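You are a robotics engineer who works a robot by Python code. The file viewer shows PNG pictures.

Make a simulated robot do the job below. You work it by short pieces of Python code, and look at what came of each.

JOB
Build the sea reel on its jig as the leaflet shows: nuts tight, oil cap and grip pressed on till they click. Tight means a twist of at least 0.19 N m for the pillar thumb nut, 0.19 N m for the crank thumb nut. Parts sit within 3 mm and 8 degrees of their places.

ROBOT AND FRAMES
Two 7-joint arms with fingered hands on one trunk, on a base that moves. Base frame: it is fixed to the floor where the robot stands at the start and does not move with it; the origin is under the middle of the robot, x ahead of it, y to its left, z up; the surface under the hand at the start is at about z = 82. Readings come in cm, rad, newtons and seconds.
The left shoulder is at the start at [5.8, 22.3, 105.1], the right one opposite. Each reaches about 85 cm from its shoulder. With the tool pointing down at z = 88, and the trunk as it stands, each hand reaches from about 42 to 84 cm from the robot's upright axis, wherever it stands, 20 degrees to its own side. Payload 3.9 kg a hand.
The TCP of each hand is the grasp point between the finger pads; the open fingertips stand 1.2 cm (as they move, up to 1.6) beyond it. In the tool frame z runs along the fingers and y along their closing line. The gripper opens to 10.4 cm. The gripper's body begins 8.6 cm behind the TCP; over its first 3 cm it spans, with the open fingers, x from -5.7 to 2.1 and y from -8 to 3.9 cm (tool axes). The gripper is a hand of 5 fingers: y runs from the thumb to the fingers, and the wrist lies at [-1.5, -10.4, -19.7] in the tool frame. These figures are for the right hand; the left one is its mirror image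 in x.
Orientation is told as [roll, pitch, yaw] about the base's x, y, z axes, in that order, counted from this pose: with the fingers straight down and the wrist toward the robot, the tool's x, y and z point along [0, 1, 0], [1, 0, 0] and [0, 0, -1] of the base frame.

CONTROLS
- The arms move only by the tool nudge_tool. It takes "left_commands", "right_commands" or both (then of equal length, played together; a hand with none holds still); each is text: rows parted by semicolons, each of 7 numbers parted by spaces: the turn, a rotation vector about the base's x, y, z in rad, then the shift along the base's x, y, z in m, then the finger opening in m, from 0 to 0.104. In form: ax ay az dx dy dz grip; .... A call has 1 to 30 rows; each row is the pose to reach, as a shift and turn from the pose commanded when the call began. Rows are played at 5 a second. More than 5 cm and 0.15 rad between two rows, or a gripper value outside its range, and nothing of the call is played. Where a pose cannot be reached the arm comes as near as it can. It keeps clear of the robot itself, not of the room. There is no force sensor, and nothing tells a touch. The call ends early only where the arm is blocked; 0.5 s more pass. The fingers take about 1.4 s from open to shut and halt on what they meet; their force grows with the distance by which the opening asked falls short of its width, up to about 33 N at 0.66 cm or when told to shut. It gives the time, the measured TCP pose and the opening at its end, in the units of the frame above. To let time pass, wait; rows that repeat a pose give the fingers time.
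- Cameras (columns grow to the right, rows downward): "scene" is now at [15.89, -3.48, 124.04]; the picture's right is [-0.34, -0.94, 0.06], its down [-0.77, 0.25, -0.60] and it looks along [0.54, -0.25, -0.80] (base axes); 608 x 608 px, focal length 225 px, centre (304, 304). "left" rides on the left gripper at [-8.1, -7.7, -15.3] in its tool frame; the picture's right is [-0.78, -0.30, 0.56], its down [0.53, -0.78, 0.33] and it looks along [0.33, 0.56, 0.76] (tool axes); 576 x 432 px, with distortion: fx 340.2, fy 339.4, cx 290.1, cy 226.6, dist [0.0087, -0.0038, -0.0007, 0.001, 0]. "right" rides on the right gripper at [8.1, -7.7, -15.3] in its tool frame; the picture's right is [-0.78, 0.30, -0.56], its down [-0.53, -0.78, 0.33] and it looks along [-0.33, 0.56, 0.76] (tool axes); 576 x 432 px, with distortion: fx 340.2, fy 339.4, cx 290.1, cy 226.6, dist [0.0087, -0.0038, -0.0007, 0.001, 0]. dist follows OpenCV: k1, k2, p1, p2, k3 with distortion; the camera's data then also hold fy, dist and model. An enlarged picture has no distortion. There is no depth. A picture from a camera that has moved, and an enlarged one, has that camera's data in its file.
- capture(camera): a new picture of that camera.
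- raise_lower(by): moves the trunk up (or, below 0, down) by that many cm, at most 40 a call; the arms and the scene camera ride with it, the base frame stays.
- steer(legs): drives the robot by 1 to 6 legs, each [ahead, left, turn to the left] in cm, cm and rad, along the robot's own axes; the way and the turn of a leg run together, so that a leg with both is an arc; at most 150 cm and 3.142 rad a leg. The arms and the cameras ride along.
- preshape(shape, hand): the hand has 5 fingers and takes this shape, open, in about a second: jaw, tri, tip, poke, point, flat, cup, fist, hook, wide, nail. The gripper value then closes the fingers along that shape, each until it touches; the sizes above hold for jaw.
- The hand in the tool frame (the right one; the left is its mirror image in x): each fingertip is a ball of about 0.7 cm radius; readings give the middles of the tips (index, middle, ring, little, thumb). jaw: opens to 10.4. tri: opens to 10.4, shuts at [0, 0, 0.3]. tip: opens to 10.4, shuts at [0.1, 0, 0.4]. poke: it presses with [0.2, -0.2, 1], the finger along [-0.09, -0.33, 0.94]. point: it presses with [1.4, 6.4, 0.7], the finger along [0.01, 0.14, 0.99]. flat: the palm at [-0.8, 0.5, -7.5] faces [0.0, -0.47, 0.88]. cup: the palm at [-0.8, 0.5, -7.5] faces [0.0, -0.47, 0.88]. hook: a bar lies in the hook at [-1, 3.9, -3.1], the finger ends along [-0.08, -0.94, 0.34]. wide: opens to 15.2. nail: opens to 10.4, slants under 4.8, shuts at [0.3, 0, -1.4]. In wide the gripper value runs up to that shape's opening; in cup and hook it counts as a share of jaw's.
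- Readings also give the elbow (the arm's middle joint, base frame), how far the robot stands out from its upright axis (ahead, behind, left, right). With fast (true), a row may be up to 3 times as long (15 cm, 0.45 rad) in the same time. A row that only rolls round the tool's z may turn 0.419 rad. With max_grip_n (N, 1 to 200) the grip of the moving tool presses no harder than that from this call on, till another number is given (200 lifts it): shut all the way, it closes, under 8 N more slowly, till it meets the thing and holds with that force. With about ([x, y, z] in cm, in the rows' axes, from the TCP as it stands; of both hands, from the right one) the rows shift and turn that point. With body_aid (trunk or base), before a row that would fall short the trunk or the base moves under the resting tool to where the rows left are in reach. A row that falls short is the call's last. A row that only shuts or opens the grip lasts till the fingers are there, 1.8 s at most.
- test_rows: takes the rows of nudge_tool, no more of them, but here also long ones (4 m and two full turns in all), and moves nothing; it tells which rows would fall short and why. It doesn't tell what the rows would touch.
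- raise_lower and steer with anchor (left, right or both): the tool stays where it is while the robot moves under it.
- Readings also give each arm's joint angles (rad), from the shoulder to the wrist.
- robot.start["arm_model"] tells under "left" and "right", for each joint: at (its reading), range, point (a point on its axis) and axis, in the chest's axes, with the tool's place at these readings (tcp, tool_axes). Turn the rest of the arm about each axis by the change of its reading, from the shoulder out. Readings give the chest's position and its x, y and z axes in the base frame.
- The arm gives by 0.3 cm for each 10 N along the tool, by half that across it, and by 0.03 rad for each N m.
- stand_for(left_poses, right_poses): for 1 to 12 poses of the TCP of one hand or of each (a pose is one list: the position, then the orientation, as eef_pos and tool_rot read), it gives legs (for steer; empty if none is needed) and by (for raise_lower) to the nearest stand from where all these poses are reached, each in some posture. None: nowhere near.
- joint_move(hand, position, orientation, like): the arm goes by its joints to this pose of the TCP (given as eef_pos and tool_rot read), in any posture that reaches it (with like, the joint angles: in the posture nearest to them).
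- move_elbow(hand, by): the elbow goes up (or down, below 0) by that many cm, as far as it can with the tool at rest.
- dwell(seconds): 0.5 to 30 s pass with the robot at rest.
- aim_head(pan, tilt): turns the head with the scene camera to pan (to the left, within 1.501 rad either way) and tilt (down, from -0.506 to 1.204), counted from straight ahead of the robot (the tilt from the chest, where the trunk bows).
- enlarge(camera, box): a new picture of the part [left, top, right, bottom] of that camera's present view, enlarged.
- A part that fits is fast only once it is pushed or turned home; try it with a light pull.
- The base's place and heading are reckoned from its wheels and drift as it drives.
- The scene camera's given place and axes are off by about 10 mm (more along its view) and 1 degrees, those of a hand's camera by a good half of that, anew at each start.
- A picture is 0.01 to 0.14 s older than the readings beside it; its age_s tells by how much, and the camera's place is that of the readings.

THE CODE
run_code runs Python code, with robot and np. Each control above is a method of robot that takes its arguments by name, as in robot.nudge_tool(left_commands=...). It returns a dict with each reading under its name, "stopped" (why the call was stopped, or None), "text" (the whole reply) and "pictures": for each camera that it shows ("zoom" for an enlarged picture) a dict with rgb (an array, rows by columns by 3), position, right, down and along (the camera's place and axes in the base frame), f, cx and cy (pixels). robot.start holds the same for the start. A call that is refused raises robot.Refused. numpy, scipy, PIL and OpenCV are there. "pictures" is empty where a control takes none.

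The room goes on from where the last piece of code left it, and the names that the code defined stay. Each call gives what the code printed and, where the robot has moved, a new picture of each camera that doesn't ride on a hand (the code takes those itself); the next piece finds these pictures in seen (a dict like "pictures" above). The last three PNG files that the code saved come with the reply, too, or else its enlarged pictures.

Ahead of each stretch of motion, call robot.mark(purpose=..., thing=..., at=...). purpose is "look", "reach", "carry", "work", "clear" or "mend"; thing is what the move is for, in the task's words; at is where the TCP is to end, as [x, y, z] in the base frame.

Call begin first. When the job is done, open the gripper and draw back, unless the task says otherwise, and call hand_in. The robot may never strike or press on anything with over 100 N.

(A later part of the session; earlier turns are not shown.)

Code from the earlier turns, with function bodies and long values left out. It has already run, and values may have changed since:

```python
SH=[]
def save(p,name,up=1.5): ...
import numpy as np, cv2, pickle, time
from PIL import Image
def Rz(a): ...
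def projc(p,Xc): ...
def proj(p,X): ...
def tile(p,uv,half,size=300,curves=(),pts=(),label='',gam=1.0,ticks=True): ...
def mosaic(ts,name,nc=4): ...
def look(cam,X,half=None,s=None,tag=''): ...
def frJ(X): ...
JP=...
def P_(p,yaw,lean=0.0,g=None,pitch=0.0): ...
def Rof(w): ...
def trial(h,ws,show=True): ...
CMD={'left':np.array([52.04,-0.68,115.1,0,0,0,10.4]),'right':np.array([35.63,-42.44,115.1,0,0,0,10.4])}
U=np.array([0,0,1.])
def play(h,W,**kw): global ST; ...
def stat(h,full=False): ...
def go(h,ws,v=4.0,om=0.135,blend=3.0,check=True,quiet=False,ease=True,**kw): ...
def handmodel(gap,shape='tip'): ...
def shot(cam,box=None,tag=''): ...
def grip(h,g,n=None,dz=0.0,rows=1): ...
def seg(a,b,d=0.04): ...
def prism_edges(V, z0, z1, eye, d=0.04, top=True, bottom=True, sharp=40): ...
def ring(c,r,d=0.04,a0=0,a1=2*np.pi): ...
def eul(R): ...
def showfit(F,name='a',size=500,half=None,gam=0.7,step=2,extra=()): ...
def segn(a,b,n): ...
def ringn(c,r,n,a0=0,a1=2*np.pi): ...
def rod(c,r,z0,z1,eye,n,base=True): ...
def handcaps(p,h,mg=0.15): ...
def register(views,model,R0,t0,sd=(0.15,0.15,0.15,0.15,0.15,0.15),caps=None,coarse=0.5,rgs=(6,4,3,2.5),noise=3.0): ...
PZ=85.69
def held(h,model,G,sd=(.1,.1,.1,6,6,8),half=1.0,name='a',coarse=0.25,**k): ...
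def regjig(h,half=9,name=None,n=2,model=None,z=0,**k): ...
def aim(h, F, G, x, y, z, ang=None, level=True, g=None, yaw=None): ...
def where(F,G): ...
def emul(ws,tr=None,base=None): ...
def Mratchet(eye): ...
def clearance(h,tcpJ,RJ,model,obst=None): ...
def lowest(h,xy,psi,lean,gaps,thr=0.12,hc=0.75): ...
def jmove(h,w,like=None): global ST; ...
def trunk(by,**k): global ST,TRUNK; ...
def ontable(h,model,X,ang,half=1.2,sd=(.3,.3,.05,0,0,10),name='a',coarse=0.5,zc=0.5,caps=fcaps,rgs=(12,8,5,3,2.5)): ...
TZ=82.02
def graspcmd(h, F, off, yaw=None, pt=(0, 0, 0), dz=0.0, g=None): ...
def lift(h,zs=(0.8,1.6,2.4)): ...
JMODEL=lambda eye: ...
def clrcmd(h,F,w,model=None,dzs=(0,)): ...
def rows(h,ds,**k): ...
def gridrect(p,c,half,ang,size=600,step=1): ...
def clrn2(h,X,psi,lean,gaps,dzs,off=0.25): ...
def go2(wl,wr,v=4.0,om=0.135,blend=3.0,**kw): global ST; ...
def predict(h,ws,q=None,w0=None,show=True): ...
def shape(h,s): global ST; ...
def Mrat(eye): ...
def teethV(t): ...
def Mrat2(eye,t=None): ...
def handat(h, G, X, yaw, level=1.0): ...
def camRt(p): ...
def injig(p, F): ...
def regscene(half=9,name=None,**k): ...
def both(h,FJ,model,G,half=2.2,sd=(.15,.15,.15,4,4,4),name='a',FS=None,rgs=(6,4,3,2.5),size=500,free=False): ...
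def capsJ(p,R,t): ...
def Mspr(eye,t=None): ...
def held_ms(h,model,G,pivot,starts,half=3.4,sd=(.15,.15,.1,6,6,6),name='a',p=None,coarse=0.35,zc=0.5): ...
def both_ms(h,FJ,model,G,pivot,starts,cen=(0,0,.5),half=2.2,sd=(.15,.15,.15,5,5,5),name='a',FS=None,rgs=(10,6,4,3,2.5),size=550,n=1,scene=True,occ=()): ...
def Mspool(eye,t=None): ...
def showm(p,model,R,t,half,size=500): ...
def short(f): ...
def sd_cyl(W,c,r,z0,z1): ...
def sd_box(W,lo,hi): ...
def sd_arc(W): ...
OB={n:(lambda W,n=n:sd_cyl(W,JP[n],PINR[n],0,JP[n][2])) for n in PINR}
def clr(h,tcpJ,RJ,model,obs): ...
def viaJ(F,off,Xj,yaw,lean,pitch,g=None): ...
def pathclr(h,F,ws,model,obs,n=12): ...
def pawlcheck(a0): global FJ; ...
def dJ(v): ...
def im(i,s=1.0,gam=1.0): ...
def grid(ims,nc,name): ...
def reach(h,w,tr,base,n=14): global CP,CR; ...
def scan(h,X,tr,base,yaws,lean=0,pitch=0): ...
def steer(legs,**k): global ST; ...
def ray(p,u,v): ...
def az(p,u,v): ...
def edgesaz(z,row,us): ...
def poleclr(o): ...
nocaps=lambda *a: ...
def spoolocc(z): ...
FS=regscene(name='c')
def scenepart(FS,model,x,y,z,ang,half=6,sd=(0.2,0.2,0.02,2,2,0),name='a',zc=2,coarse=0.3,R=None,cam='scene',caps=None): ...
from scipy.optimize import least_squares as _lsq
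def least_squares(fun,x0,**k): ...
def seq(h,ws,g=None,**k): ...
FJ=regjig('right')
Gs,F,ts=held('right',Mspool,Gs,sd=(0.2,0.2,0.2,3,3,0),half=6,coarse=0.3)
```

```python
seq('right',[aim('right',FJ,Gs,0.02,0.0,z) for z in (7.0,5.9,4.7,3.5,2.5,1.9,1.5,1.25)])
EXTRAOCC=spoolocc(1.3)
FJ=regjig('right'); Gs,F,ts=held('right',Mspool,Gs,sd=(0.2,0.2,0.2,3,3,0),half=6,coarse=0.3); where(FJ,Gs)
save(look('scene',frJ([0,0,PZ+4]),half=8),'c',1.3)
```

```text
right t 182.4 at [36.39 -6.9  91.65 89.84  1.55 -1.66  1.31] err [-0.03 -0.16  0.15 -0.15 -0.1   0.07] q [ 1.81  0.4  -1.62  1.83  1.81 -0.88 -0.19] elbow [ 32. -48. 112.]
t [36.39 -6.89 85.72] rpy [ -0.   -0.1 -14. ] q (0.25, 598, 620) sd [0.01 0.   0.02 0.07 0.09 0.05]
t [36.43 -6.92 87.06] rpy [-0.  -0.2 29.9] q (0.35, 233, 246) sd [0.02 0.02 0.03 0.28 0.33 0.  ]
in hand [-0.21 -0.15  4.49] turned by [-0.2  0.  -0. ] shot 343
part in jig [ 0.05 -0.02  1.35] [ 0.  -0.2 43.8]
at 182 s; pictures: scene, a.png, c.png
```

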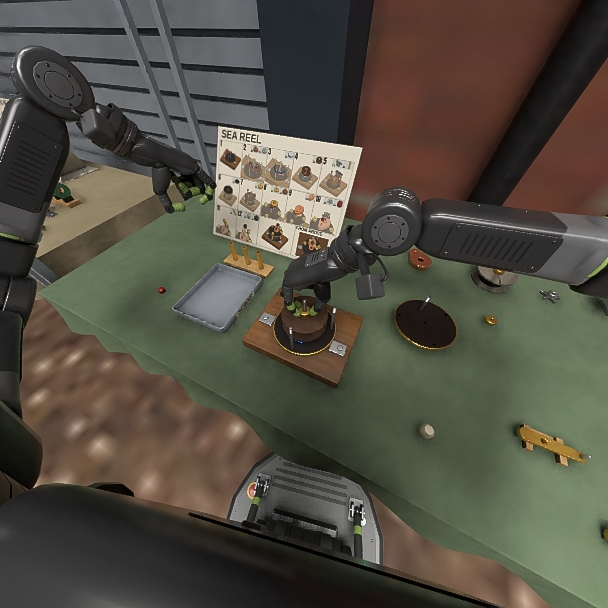

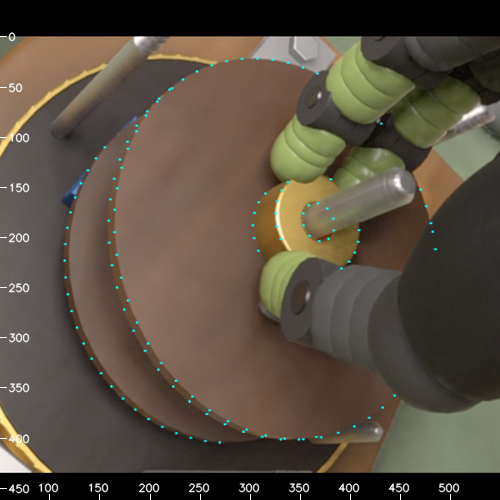

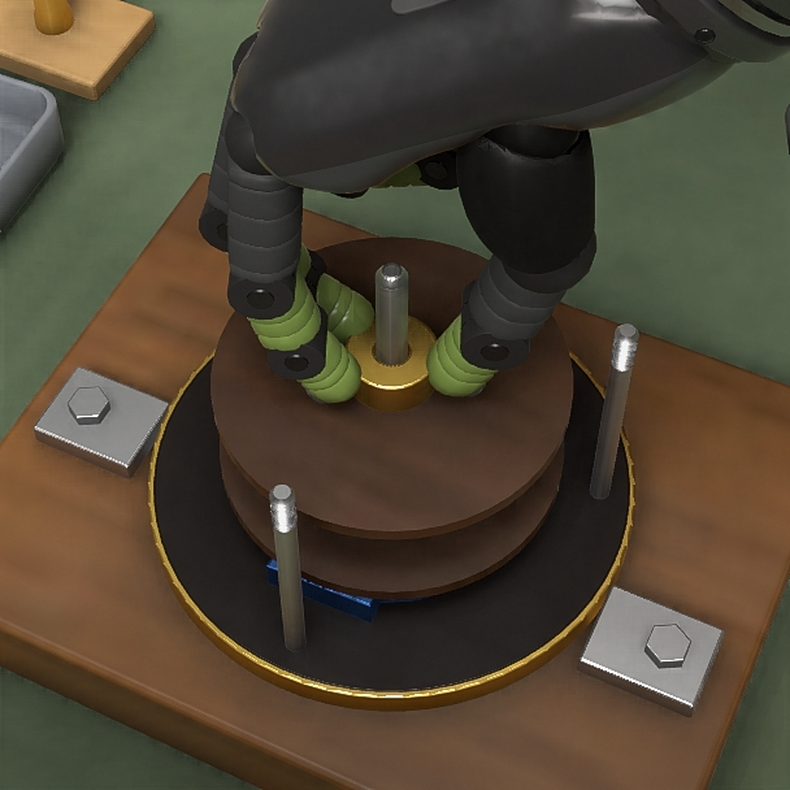

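```python
X=np.array([59,-79,85.]); ids=[]
for p in SH:
    uv=proj(p,X[None])[0]; H_,Wd=p['rgb'].shape[:2]
    d=(X-np.array(p['position']))@np.array(p['along'])
    if d>0 and 15<uv[0]<Wd-15 and 15<uv[1]<H_-15 and p['f']/d>7: print(p['id'],p['cam'],round(p['f']/d,1),round(p['st']['time_s'],1),uv.round()); ids.append(p['id'])
ts=[tile(SH[i],proj(SH[i],X[None])[0],5.5*SH[i]['f']/((X-np.array(SH[i]['position']))@np.array(SH[i]['along'])),size=500,label=str(i),gam=0.6) for i in ids[:8]]
mosaic(ts,'a',3)
L=np.array([[73,-13,108.7],[58.9,-9.5,82],[69.2,32,82],[82.4,27.5,108.6]])
p=look('left',L[0]*0.72+L[3]*0.1+L[1]*0.18,half=6); save(p,'b',1.5)
p=shot('left'); save(p,'c',1.5)
```

```text
4 scene 18.2 0.0 [451. 174.]
11 left 17.8 0.0 [169. 281.]
21 scene 12.5 3.3 [350. 183.]
26 right 11.3 3.3 [486. 198.]
49 right 17.4 4.2 [387. 359.]
51 scene 16.1 16.1 [180. 446.]
265 scene 20.0 145.1 [264.  27.]
305 right 8.9 164.2 [414. 310.]
312 scene 16.1 165.8 [180. 113.]
314 right 12.1 167.6 [453. 415.]
315 scene 16.1 167.6 [182. 158.]
317 scene 16.1 168.9 [181. 142.]
319 scene 16.1 170.7 [182. 157.]
at 182 s; pictures: a.png, b.png, c.png
```

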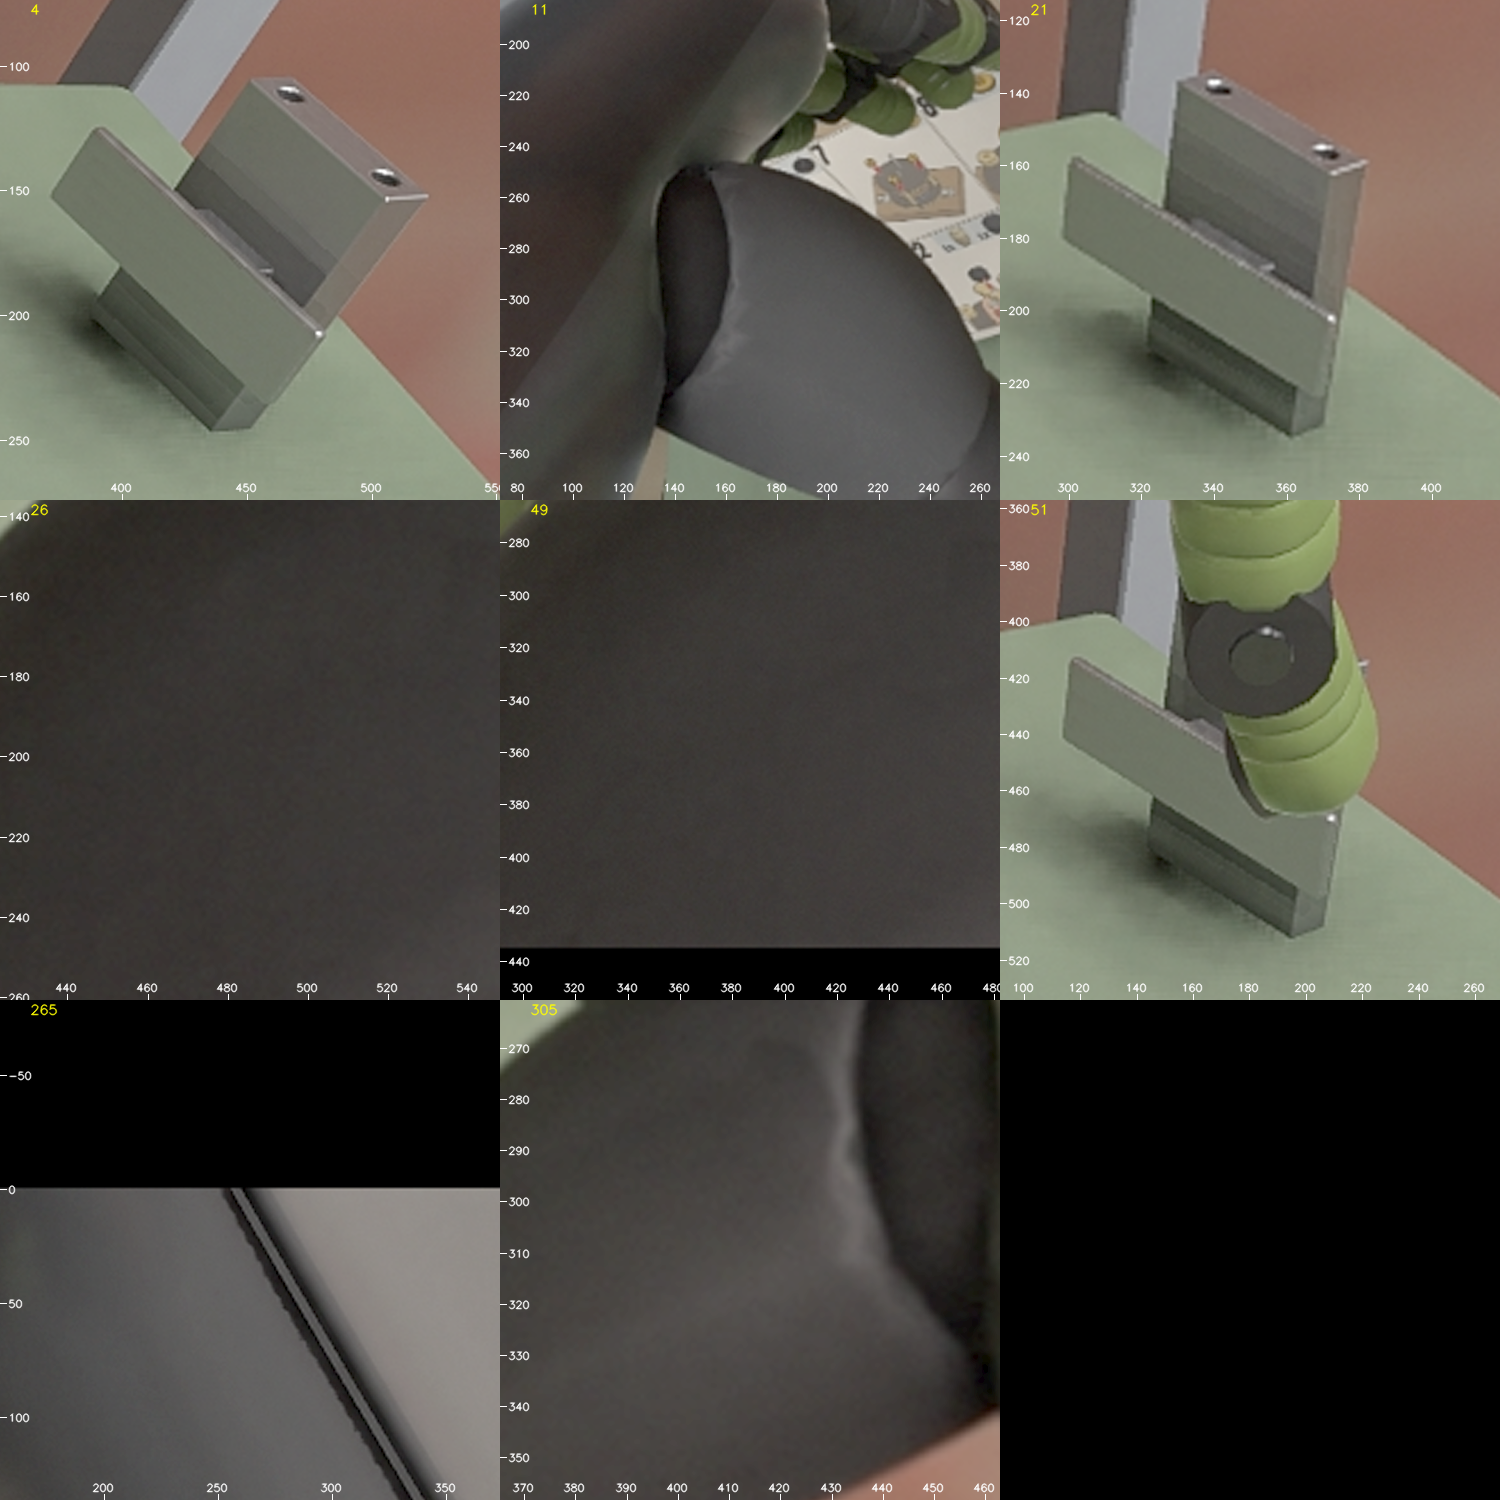

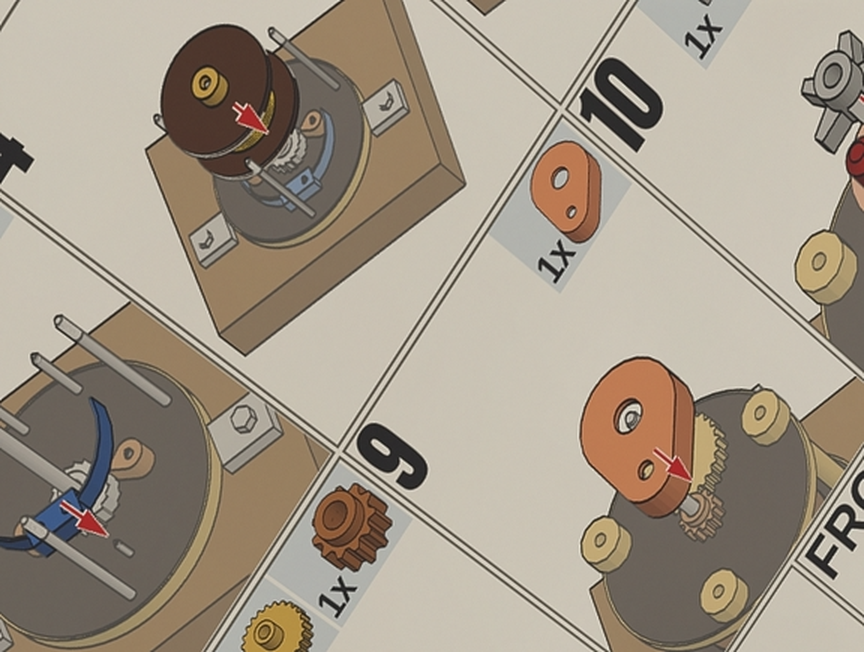

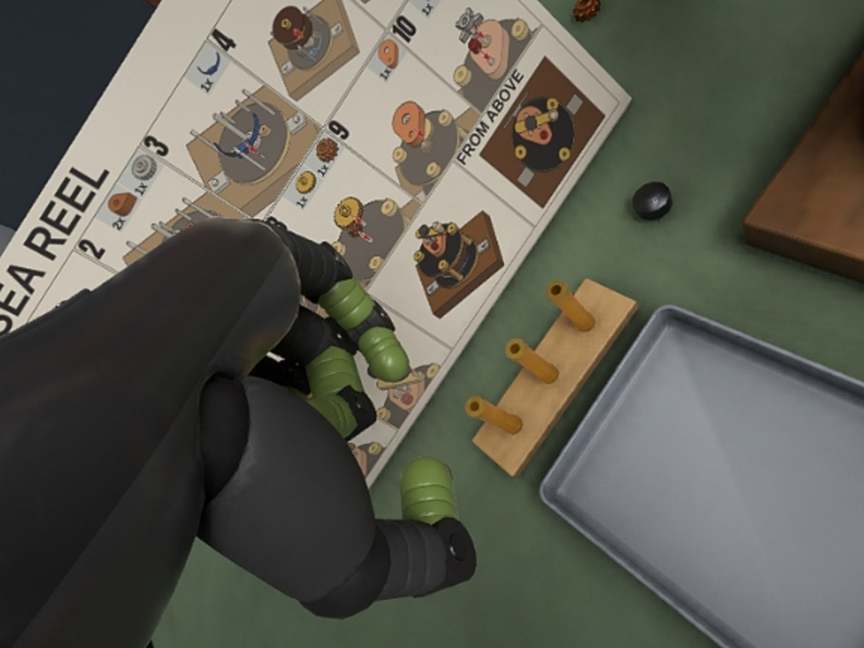

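```python
c21=lambda X,Y:(300+(X-1069)/3.62,120+(Y-20)/3.633); c4=lambda X,Y:(400+(X-122)/2.495,100+(Y-66)/2.495)
nm=['tff','tfb','tnf','tnb','bnf','bnb','bff','hf','hn','Btf','Bbf','Btn','Bbn']
o21=[(1178,79),(1211,73),(1333,171),(1367,163),(1291,436),(1325,428),(1147,345),(1219,86),(1326,151),(1071,159),(1063,236),(1331,320),(1320,398)]
o4=[(251,81),(292,78),(386,200),(428,196),(211,431),(252,428),(93,315),(292,94),(385,178),(97,128),(51,195),(319,335),(268,403)]
def fp(t,w,H,xb,L,z0,z1,hh): return np.array([(t,-w,H),(-t,-w,H),(t,w,H),(-t,w,H),(t,w,0),(-t,w,0),(t,-w,0),(0,-hh,H),(0,hh,H),(xb,-L,z1),(xb,-L,z0),(xb,L,z1),(xb,L,z0)])
def res(x):
    r=[]
    for k,(i,o,c) in enumerate(((21,o21,c21),(4,o4,c4))):
        P=fp(*x[:8])@Rz(x[8]).T+[x[9+2*k],x[10+2*k],TZ]
        r+=list((proj(SH[i],P)-np.array([c(*q) for q in o])).ravel())
    r+=[(x[7]-1.607)*30,(x[9]-x[11])*3,(x[10]-x[12])*3]
    return r
r=least_squares(res,[0.5,2.3,6.1,1.8,3.8,2.2,3.9,1.6,1.45,59,-79,59,-79]); print(r.x.round(2),np.degrees(r.x[8]),np.abs(r.fun).max())
FT=dict(t=r.x[0],w=r.x[1],H=r.x[2],xb=r.x[3],L=r.x[4],z0=r.x[5],z1=r.x[6],tb=0.25,wn=1.1,zn=3.7,rh=0.3)
print(short(prism_edges)[:1500]); print(short(seg)); print(short(segn)); print(short(ringn)); print(short(ring)); print(short(rod))
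```

```text
[  0.53   2.29   5.75   1.86   3.97   2.02   3.69   1.6    1.44  58.91 -79.03  58.9  -79.04] 82.63781347455584 1.1000854166137515
np .array + NULL|self V float call2 =>V; len + NULL V call1 =>n; L0 =>E; L0 =>N; L0 =>vis; range + NULL n call1 get_iter for_iter =>i; V, i [] V, i 1 + n % [] =>b, a; b, a - =>e; np .array + NULL|self e 1 [] e 0 [] unary_negative L2 call1 np .linalg .norm + NULL|self e call1 / =>nn; N .append + NULL|self nn call1 pop_top vis .append + NULL|self nn eye None 2 binary_slice a - @ 0 > call1 pop_top top to_bool if_false E .append + NULL|self seg + NULL L0 a list_extend z1 list_append L0 b list_extend z1 list_append d call3 call1 pop_top bottom to_bool if_true jump_backward vis -1 [] to_bool if_true jump_backward E .append + NULL|self seg + NULL L0 a list_extend z0 list_append L0 b list_extend z0 list_append d call3 call1 pop_top jump_backward end_for pop_top range + NULL n call1 get_iter for_iter =>i; vis, i [] vis, i 1 - [] bool(!=) if_true vis, i [] to_bool if_true jump_backward N, i [] N, i 1 - [] @ np .cos + NULL|self np .radians + NULL|self sharp call1 call1 bool(<) if_true jump_backward E .append + NULL|self seg + NULL L0 V, i [] list_extend z0 list_append L0 V, i [] list_extend z1 list_append d call3 call1 pop_top jump_backward end_for pop_top E RET;
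np .array + NULL|self a float call2 =>a; np .array + NULL|self b float call2 =>b; max + NULL 2 int + NULL np .linalg .norm + NULL|self b, a - call1 d / call1 call2 =>n; np .arange + NULL|self n call1 0.5 + None None : None L2 [] n / =>t, a; b, a - t * + np .tile + NULL|self b, a - np .linalg .norm + NULL|self b, a - call1 / n 1 L2 call2 L2 RET;
np .array + NULL|self a float call2 =>a; np .array + NULL|self b float call2 =>b; np .arange + NULL|self n call1 0.5 + None None : None L2 [] n / =>t, a; b, a - t * + np .tile + NULL|self b, a - np .linalg .norm + NULL|self b, a - call1 / n 1 L2 call2 L2 RET;
a0, a1 a0 - np .arange + NULL|self n call1 0.5 + * n / + =>a; np .array + NULL|self c float call2 r np .stack + NULL|self np .cos + NULL|self a call1 np .sin + NULL|self a call1 0 a * L3 1 call2 * + np .stack + NULL|self np .sin + NULL|self a call1 unary_negative np .cos + NULL|self a call1 0 a * L3 1 call2 L2 RET;
max + NULL 8 int + NULL abs + NULL a1, a0 - call1 r * d / call1 call2 =>n, a0; a1, a0 - np .arange + NULL|self n call1 0.5 + * n / + =>a; np .array + NULL|self c float call2 r np .stack + NULL|self np .cos + NULL|self a call1 np .sin + NULL|self a call1 0 a * L3 1 call2 * + np .stack + NULL|self np .sin + NULL|self a call1 unary_negative np .cos + NULL|self a call1 0 a * L3 1 call2 L2 RET;
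eye None 2 binary_slice np .array + NULL|self c call1 - =>v; np .arctan2 + NULL|self v 1 [] v 0 [] call2 =>b; np .arccos + NULL|self min + NULL 1 r np .linalg .norm + NULL|self v call1 / call2 call1 =>h; L0 =>E; (-1, 1) get_iter for_iter =>s; np .array + NULL|self c call1 r np .array + NULL|self np .cos + NULL|self b, s h * + call1 np .sin + NULL|self b, s h * + call1 L2 call1 * + =>q, E; .append + NULL|self segn + NULL L0 q list_extend z0 list_append L0 q list_extend z1 list_append n call3 call1 pop_top jump_backward end_for pop_top base to_bool if_false E .append + NULL|self ringn + NULL L0 c list_extend z0 list_append r 6 b 1.2 - b 1.2 + call5 call1 pop_top E RET;
at 182 s; pictures: none, as the robot has not moved
```

```python
ims=[shot('scene',b) for b in ([30,200,200,370],[150,200,320,370],[330,230,480,380],[450,240,608,398],[380,370,608,598],[100,280,330,510])]
grid([cv2.resize(p['rgb'],(530,530),interpolation=cv2.INTER_AREA) for p in ims],3,'a')
print(short(handmodel)[:2500])
```

```text
gap 2.4 - 2 / =>d; 0 1.95 d + 0.45 L3 =>iT; 0.1 2.7 d 0.8 * + -0.9 L3 =>iD; 0.45 3.4 d 0.5 * + -3.3 L3 =>iP; (1.1, 3.15, -7.9) =>iM; 0 -1.95 d - 0.25 L3 =>tT; 0.05 -3.0 d 0.75 * - -1.7 L3 =>tI; 0.05 -3.6 d 0.4 * - -4.9 L3 =>tM; (0, -3.4, -9) =>tC; iT, iD 0.72 L3 iD, iP 0.8 L3 iP, iM 0.9 L3 tT, tI 0.8 L3 tI, tM 0.88 L3 0 -3.5 d 0.3 * - -6 L3 tC 1.35 L3 L6 =>C; ((-0.95, -0.83, 0, 0), (-2.7, -2.5, -0.8, -0.2), (-4.4, -3.55, -1.5, -0.45)) get_iter for_iter unpack_sequence =>x, x2; =>dz, dy; x 3.0 dy + -8 dz 0.5 * + L3 x 3.2 dy + -3.2 dz + L3 x, x2 + 2 / 0.4 dy + -3.1 dz + L3 x2 -0.44 dy + -4.73 dz + L3 L4 =>P; C range + NULL 3 call1 get_iter k swap L0 swap get_iter for_iter =>k; P k [] P k 1 + [] 0.82 L3 list_append jump_backward end_for pop_top swap =>k; += =>C; jump_backward end_for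 pop_top (1.1, -0.4, -2, -3.5, -4.6) get_iter for_iter =>x, C; .append + NULL|self x 1.6 -8.6 0.05 abs + NULL x call1 * - L3 x -4.5 -12.2 L3 1.2 L3 call1 pop_top jump_backward end_for pop_top L0 =>pts; L0 =>rs; C get_iter for_iter unpack_sequence =>a; =>b; =>r; np .linspace + NULL|self 0 1 9 call3 get_iter for_iter =>t; pts .append + NULL|self np .array + NULL|self a call1 1 t - * np .array + NULL|self b call1 t * + call1 pop_top rs .append + NULL|self r call1 pop_top jump_backward end_for pop_top jump_backward end_for pop_top np .array + NULL|self pts call1 np .array + NULL|self rs call1 L2 RET; swap pop_top swap =>k; reraise
at 182 s; pictures: a.png
```

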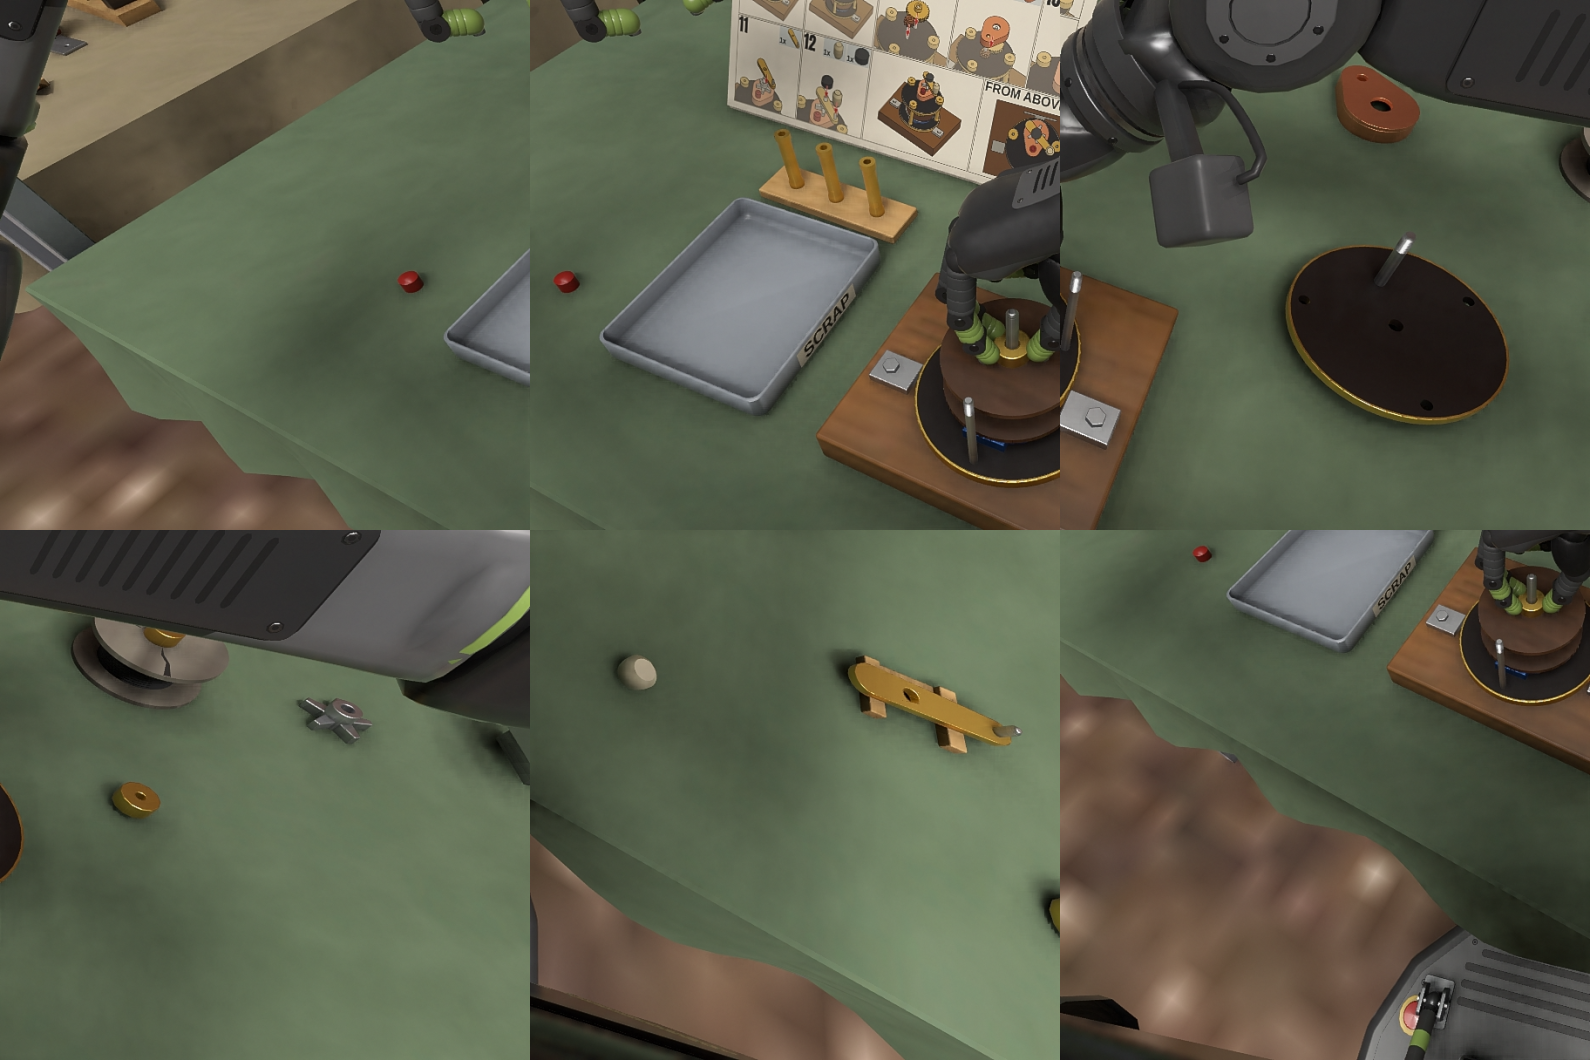

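```python
def cover(name='a'):
    xs=np.arange(105,-5,-0.25); ys=np.arange(75,-100,-0.25); Xg,Yg=np.meshgrid(xs,ys,indexing='ij'); P=np.stack([Xg,Yg,0*Xg+TZ+0.3],-1).reshape(-1,3)
    cnt=np.zeros(len(P))
    for p in SH:
        R,t=camRt(p); Pc=(P-t)@R; ok=Pc[:,2]>5
        with np.errstate(all='ignore'): uv=projc(p,Pc); ok&=(np.abs(Pc[:,0]/Pc[:,2])<1.5)&(np.abs(Pc[:,1]/Pc[:,2])<1.5)
        H_,Wd=p['rgb'].shape[:2]; ok&=(uv[:,0]>1)&(uv[:,0]<Wd-2)&(uv[:,1]>1)&(uv[:,1]<H_-2)
        c=p['rgb'][uv[ok,1].astype(int),uv[ok,0].astype(int)].astype(float)
        g=(c[:,1]>c[:,0]*1.04)&(c[:,1]<c[:,0]*1.35)&(c[:,1]>c[:,2]*1.15)&(c[:,1]<c[:,2]*1.5)&(c[:,1]>55)
        cnt[np.where(ok)[0][g]]+=1
    I=(np.minimum(cnt,3)/3*200).reshape(Xg.shape).astype(np.uint8); I=cv2.cvtColor(cv2.resize(I,None,fx=2,fy=2),cv2.COLOR_GRAY2RGB)
    for x in range(0,101,10): cv2.putText(I,str(x),(0,int((105-x)*8)),0,0.45,(255,255,0))
    for y in range(-90,71,10): cv2.putText(I,str(y),(int((75-y)*8)-10,870),0,0.45,(255,255,0))
    Image.fromarray(I).save(name+'.png')
cover()
```

```text
at 182 s; pictures: a.png
```

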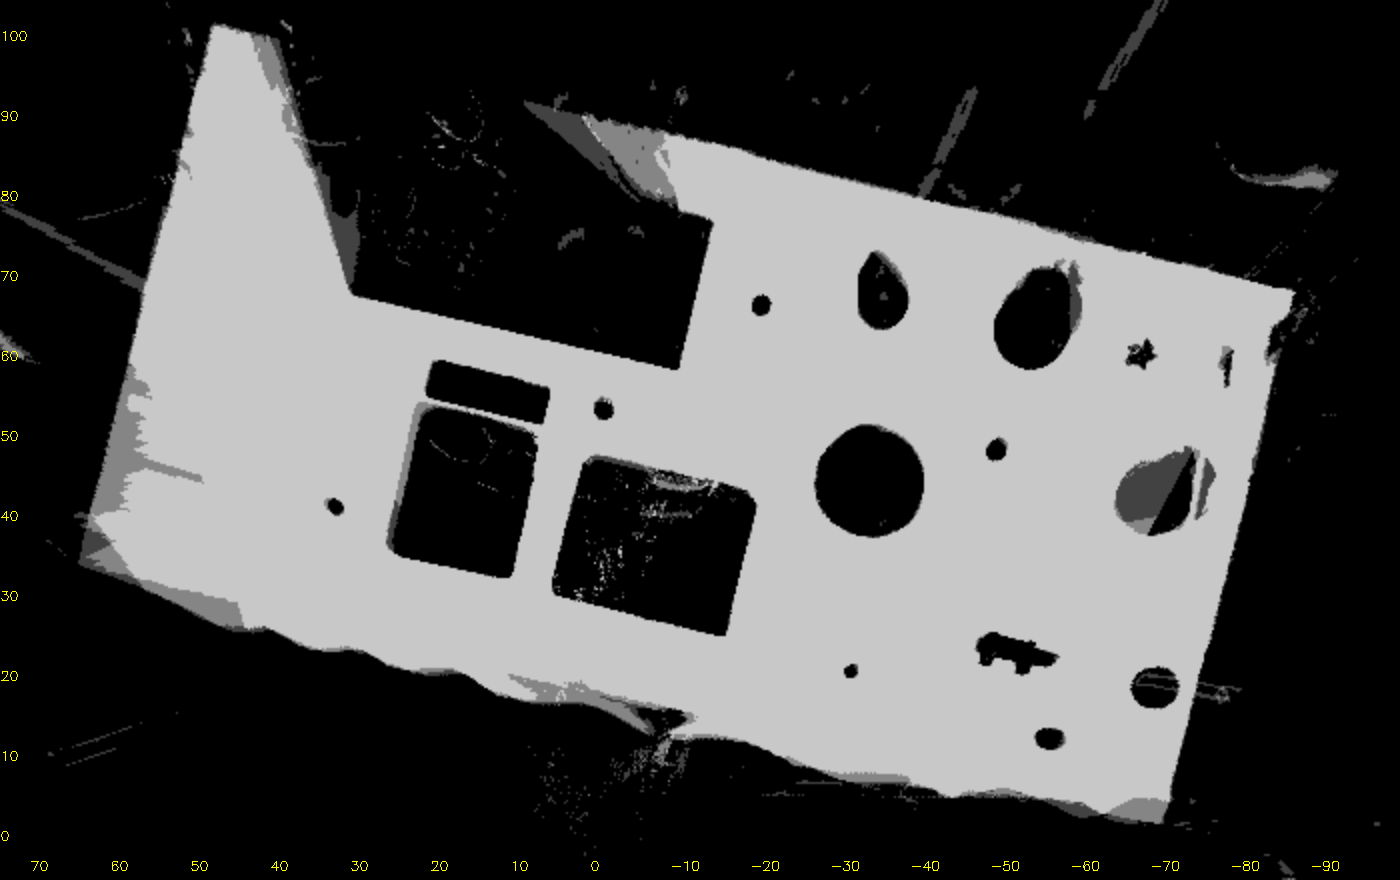

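```python
def trimodel(gap,curl=0.0):
    P,r=handmodel(gap); P=P.copy(); r=r.copy()
    I=P[:27].copy(); s=np.linspace(1,0,27)[:,None]
    P[:27]=I+s*[0.88,-0.25,0]; Mi=I.copy(); Mi[:,0]=-0.9; Mi[:,1]-=0.25*s[:,0]; P[54:81]=Mi; r[54:81]=r[:27]
    return P,r
OB['spool']=lambda W:np.minimum(sd_cyl(W,(0,0),4.7,1.3,4.64),sd_cyl(W,(0,0),1.21,1.3,5.7))
M=trimodel(1.1); Mo=trimodel(2.4)
for lean in (8,11,14):
  for yoff in (0,-0.6,-1.0):
    for z in (5.35,5.7):
        R=Rof(P_([0,0,0],180,lean)); t=np.array([5.62,yoff,z])-R@[0,0,0.4]
        print(lean,yoff,z,clr('right',t,R,M,OB)[:3],clr('right',t,R,Mo,OB)[:2])
c=CMD['right']; FOOT=np.array([58.9,-79.03,TZ]); FA=82.6
for lean in (9,12):
    wa=c+[0,0,6,0,0,0,0]; wb=P_([50,-33,101],45,0); wc=P_([60,-60,100],-30,0); wd=P_([58.9,-79,91.5],FA-180,lean); we=P_([58.9,-79,87.4],FA-180,lean)
    trial('right',[wa,wb,wc,wd,we]); o=predict('right',[wa,wb,wc,wd,we]); print(poleclr(o))
    wj=P_(frJ([5.62,0,PZ+12]),166,lean)
    o2=predict('right',[wd+[0,0,4,0,0,0,0],P_([55,-55,100],-10,0),P_([48,-25,100],100,0),wj,wj-[0,0,6,0,0,0,0]],q=o[-1][1],w0=we); print(poleclr(o2))
```

```text
8 0 5.35 [(-0.18, 'spool:6'), (1.34, 'spin:2'), (1.67, 'fpL:6')] [(-0.18, 'spool:6'), (1.02, 'spin:2')]
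8 0 5.7 [(0.17, 'spool:6'), (1.39, 'spin:2'), (1.99, 'fpL:6')] [(0.17, 'spool:6'), (1.08, 'spin:2')]
8 -0.6 5.35 [(-0.18, 'spool:6'), (1.44, 'spin:8'), (1.82, 'fpR:0')] [(-0.18, 'spool:6'), (1.13, 'spin:8')]
8 -0.6 5.7 [(0.17, 'spool:6'), (1.46, 'spin:8'), (2.15, 'fpR:0')] [(0.17, 'spool:6'), (1.16, 'spin:8')]
8 -1.0 5.35 [(-0.18, 'spool:6'), (1.35, 'spin:8'), (1.82, 'fpR:0')] [(-0.18, 'spool:6'), (1.03, 'spin:8')]
8 -1.0 5.7 [(0.17, 'spool:6'), (1.38, 'spin:8'), (2.16, 'fpR:0')] [(0.17, 'spool:6'), (1.06, 'spin:8')]
11 0 5.35 [(-0.23, 'spool:6'), (1.33, 'spin:2'), (1.51, 'stL:12')] [(-0.23, 'spool:6'), (1.01, 'spin:2')]
11 0 5.7 [(0.12, 'spool:6'), (1.39, 'spin:2'), (1.85, 'stL:12')] [(0.12, 'spool:6'), (1.07, 'spin:2')]
11 -0.6 5.35 [(-0.23, 'spool:6'), (1.4, 'spin:2'), (1.6, 'stL:12')] [(-0.23, 'spool:6'), (1.08, 'spin:2')]
11 -0.6 5.7 [(0.12, 'spool:6'), (1.46, 'spin:2'), (1.93, 'stL:12')] [(0.12, 'spool:6'), (1.15, 'spin:2')]
11 -1.0 5.35 [(-0.23, 'spool:6'), (1.39, 'spin:8'), (1.72, 'stL:12')] [(-0.23, 'spool:6'), (1.07, 'spin:8')]
11 -1.0 5.7 [(0.12, 'spool:6'), (1.4, 'spin:8'), (2.04, 'stL:12')] [(0.12, 'spool:6'), (1.09, 'spin:8')]
14 0 5.35 [(-0.28, 'spool:6'), (1.23, 'stL:12'), (1.34, 'spin:2')] [(-0.28, 'spool:6'), (1.02, 'spin:2')]
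14 0 5.7 [(0.07, 'spool:6'), (1.39, 'spin:2'), (1.57, 'stL:12')] [(0.07, 'spool:6'), (1.08, 'spin:2')]
14 -0.6 5.35 [(-0.28, 'spool:6'), (1.29, 'stL:12'), (1.36, 'spin:2')] [(-0.28, 'spool:6'), (1.04, 'spin:2')]
14 -0.6 5.7 [(0.07, 'spool:6'), (1.42, 'spin:2'), (1.62, 'stL:12')] [(0.07, 'spool:6'), (1.11, 'spin:2')]
14 -1.0 5.35 [(-0.28, 'spool:6'), (1.4, 'stL:12'), (1.43, 'spin:8')] [(-0.28, 'spool:6'), (1.12, 'spin:8')]
14 -1.0 5.7 [(0.07, 'spool:6'), (1.44, 'spin:8'), (1.71, 'stL:12')] [(0.07, 'spool:6'), (1.13, 'spin:8')]
every row is in reach 
right ok False lowest elbow [ 29. -53. 107.] end q [ 1.68  0.59 -1.85  0.13  1.26 -1.21  1.41] end elbow [ 29. -53. 107.]
(19.2, array([ 18., -63., 115.]))
right ok False lowest elbow [ 29. -53. 109.] end q [ 1.79 -0.15 -1.67  0.77  2.28 -1.92 -1.83] end elbow [ 33. -29. 111.]
(16.6, array([ 16., -65., 115.]))
every row is in reach 
right ok True lowest elbow [ 27. -57. 109.] end q [ 1.73  0.74 -1.89  0.44  1.21 -1.21  1.6 ] end elbow [ 27. -57. 109.]
(19.2, array([ 18., -63., 115.]))
right ok True lowest elbow [ 27. -57. 110.] end q [ 1.85 -0.21 -1.87  0.7   2.45 -1.92 -1.89] end elbow [ 32. -27. 113.]
(16.6, array([ 16., -65., 115.]))
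at 182 s; pictures: scene
```

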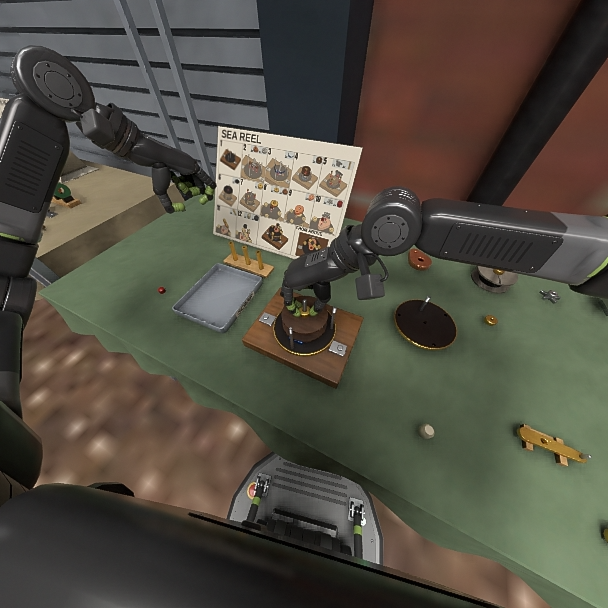

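```python
for lean in (10,13):
    wa=c+[0,0,6,0,0,0,0]; wb=P_([50,-33,101],45,0); wc=P_([60,-60,100],-30,0); wd=P_([58.9,-79,91.5],FA-180,lean); we=P_([58.9,-79,87.4],FA-180,lean)
    wj=P_(frJ([5.62,0,PZ+10.5]),166,lean)
    trial('right',[wa,wb,wc,wd,we,wd+[0,0,4,0,0,0,0],P_([55,-55,100],-10,0),P_([48,-25,100],100,5),wj,wj-[0,0,4.5,0,0,0,0]])
PIL=np.array([(54.91,9.71),(55.98,14.09),(57.07,18.45)])
for y,jy,st in ((-14,-10,'stR'),(-30,-90,'stF'),(-30,-40,'stL')):
    X=frJ([*JP[st][:2],PZ])
    ws=[P_([*PIL[0],92],y),P_([*PIL[0],88.3],y),P_([*PIL[0],96],y),P_(X+[0,0,14],jy),P_(X+[0,0,5.6],jy)]
    print(st,end=' ');trial('left',ws); predict('left',ws)
```

```text
every row is in reach 
every row is in reach 
stR left hand would fall short: row 14, 15, 16 (row 14: the arm would meet the other arm; short by 3.3 cm and 0.0 rad; another posture of the arm reaches the last pose; with body_aid the robot looks for a place from which the rows are in reach) (of 16)
left ok True lowest elbow [23. 31. 98.] end q [ 1.43  0.37 -1.22  2.23  0.84 -1.88  1.39] end elbow [ 31.  19. 101.]
stF every row is in reach 
left ok True lowest elbow [23. 29. 95.] end q [ 1.1   0.72 -0.76  2.23  1.6  -1.51 -0.24] end elbow [23. 29. 95.]
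stL every row is in reach 
left ok True lowest elbow [23. 31. 97.] end q [ 1.15  0.79 -0.82  2.22  1.13 -1.5   0.49] end elbow [23. 31. 97.]
at 182 s; pictures: scene
```

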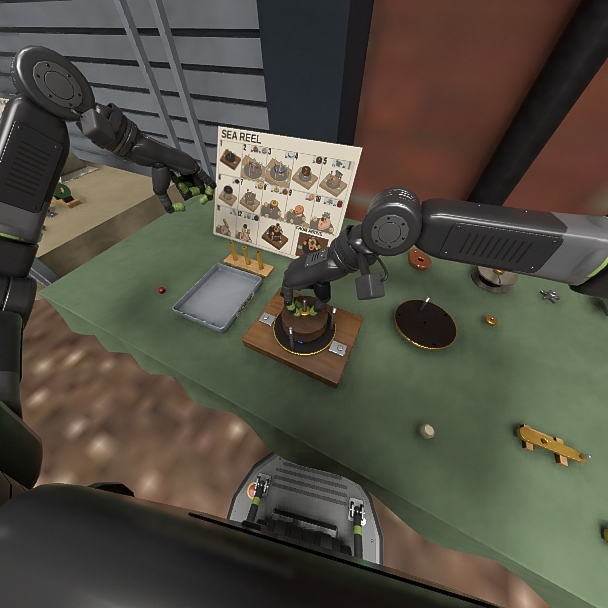

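```python
robot.mark(purpose='clear',thing='spool',at=[float(x) for x in CMD['right'][:3]+[0,0,6]])
grip('right',3.6,200)
c=CMD['right'].copy()
robot.mark(purpose='reach',thing='foot',at=[60,-60,100])
go('right',[c+[0,0,6.5,0,0,0,0],P_([50,-33,101],45,0),P_([60,-60,100],-30,0)],blend=3)
EXTRAOCC=spoolocc(1.3)
FS=regscene(); F=scenepart(FS,Mspool,0,0,1.25,0,sd=(0.05,0.05,0.2,1,1,0),name='c',caps=jigcaps_noextra if 'jigcaps_noextra' in globals() else nocaps)
p=shot('right'); save(p,'a',1.6)
```

```text
right t 184.1 at [36.27 -6.81 91.56 89.78  1.55 -1.6   3.95] err [-0.15 -0.07  0.06 -0.2  -0.1   0.13] q [ 1.81  0.4  -1.62  1.83  1.81 -0.88 -0.19] elbow [ 32. -48. 112.]
   tips [[0.86, 2.29, 0.38], [-0.82, 2.51, 0.27], [-2.49, -0.69, -5.53], [-3.57, -0.77, -6.22], [-0.03, -2.9, 0.33]] chest [-2.67, -13.94, 108.79]
right t 188.6 at [ 59.93 -60.21  99.89 -29.91  -0.17   0.     3.58] err [-0.07 -0.21 -0.11  0.09 -0.17  0.  ] q [ 2.05  0.95 -1.79  1.22  1.27 -1.25  0.83] elbow [ 21. -62. 116.]
   tips [[0.79, 2.49, 0.42], [-0.93, 2.46, 0.4], [-2.49, -0.69, -5.53], [-3.57, -0.77, -6.22], [-0.01, -2.64, 0.25]] chest [-2.8, -14.15, 109.17]
t [36.52 -6.73 85.66] rpy [ -0.  -0. -14.] q (0.25, 647, 652) sd [0.02 0.01 0.04 0.08 0.14 0.07]
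t [36.48 -6.76 86.97] rpy [  0.2  -0.2 -14. ] q (0.42, 299, 310) sd [0.04 0.02 0.05 0.35 0.26 0.  ]
scene : part in jig [-0.02 -0.04  1.31] [ 0.3 -0.2 -0. ]
at 189 s; pictures: scene, c.png, a.png
```

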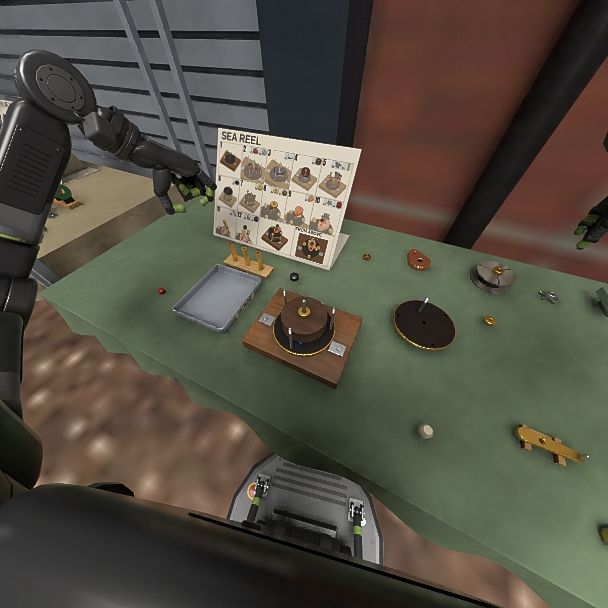

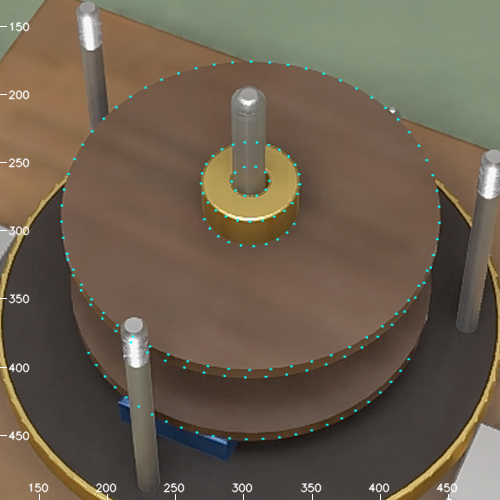

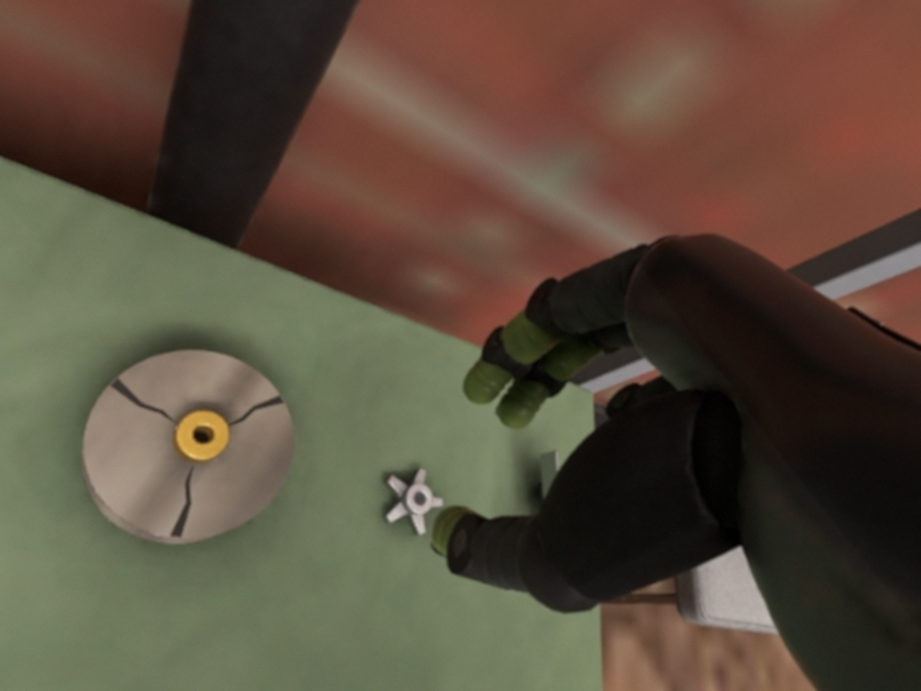

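```python
pstar=look('right',[60.5,-67,82.8],half=2.6)
a=shot('scene',[208,165,310,245]); b=shot('scene',[280,150,365,235])
grid([cv2.resize(a['rgb'],None,fx=1.4,fy=1.4,interpolation=cv2.INTER_CUBIC),cv2.resize(b['rgb'],None,fx=1.4,fy=1.4,interpolation=cv2.INTER_CUBIC)],2,'a')
l=[shot('left',bx) for bx in ([120,0,300,135],[190,110,330,215])]
grid([cv2.resize(p['rgb'],None,fx=1.4,fy=1.4) for p in l]+[cv2.resize(pstar['rgb'],None,fx=1.4,fy=1.4)],2,'b')
```

```text
at 189 s; pictures: a.png, b.png
```

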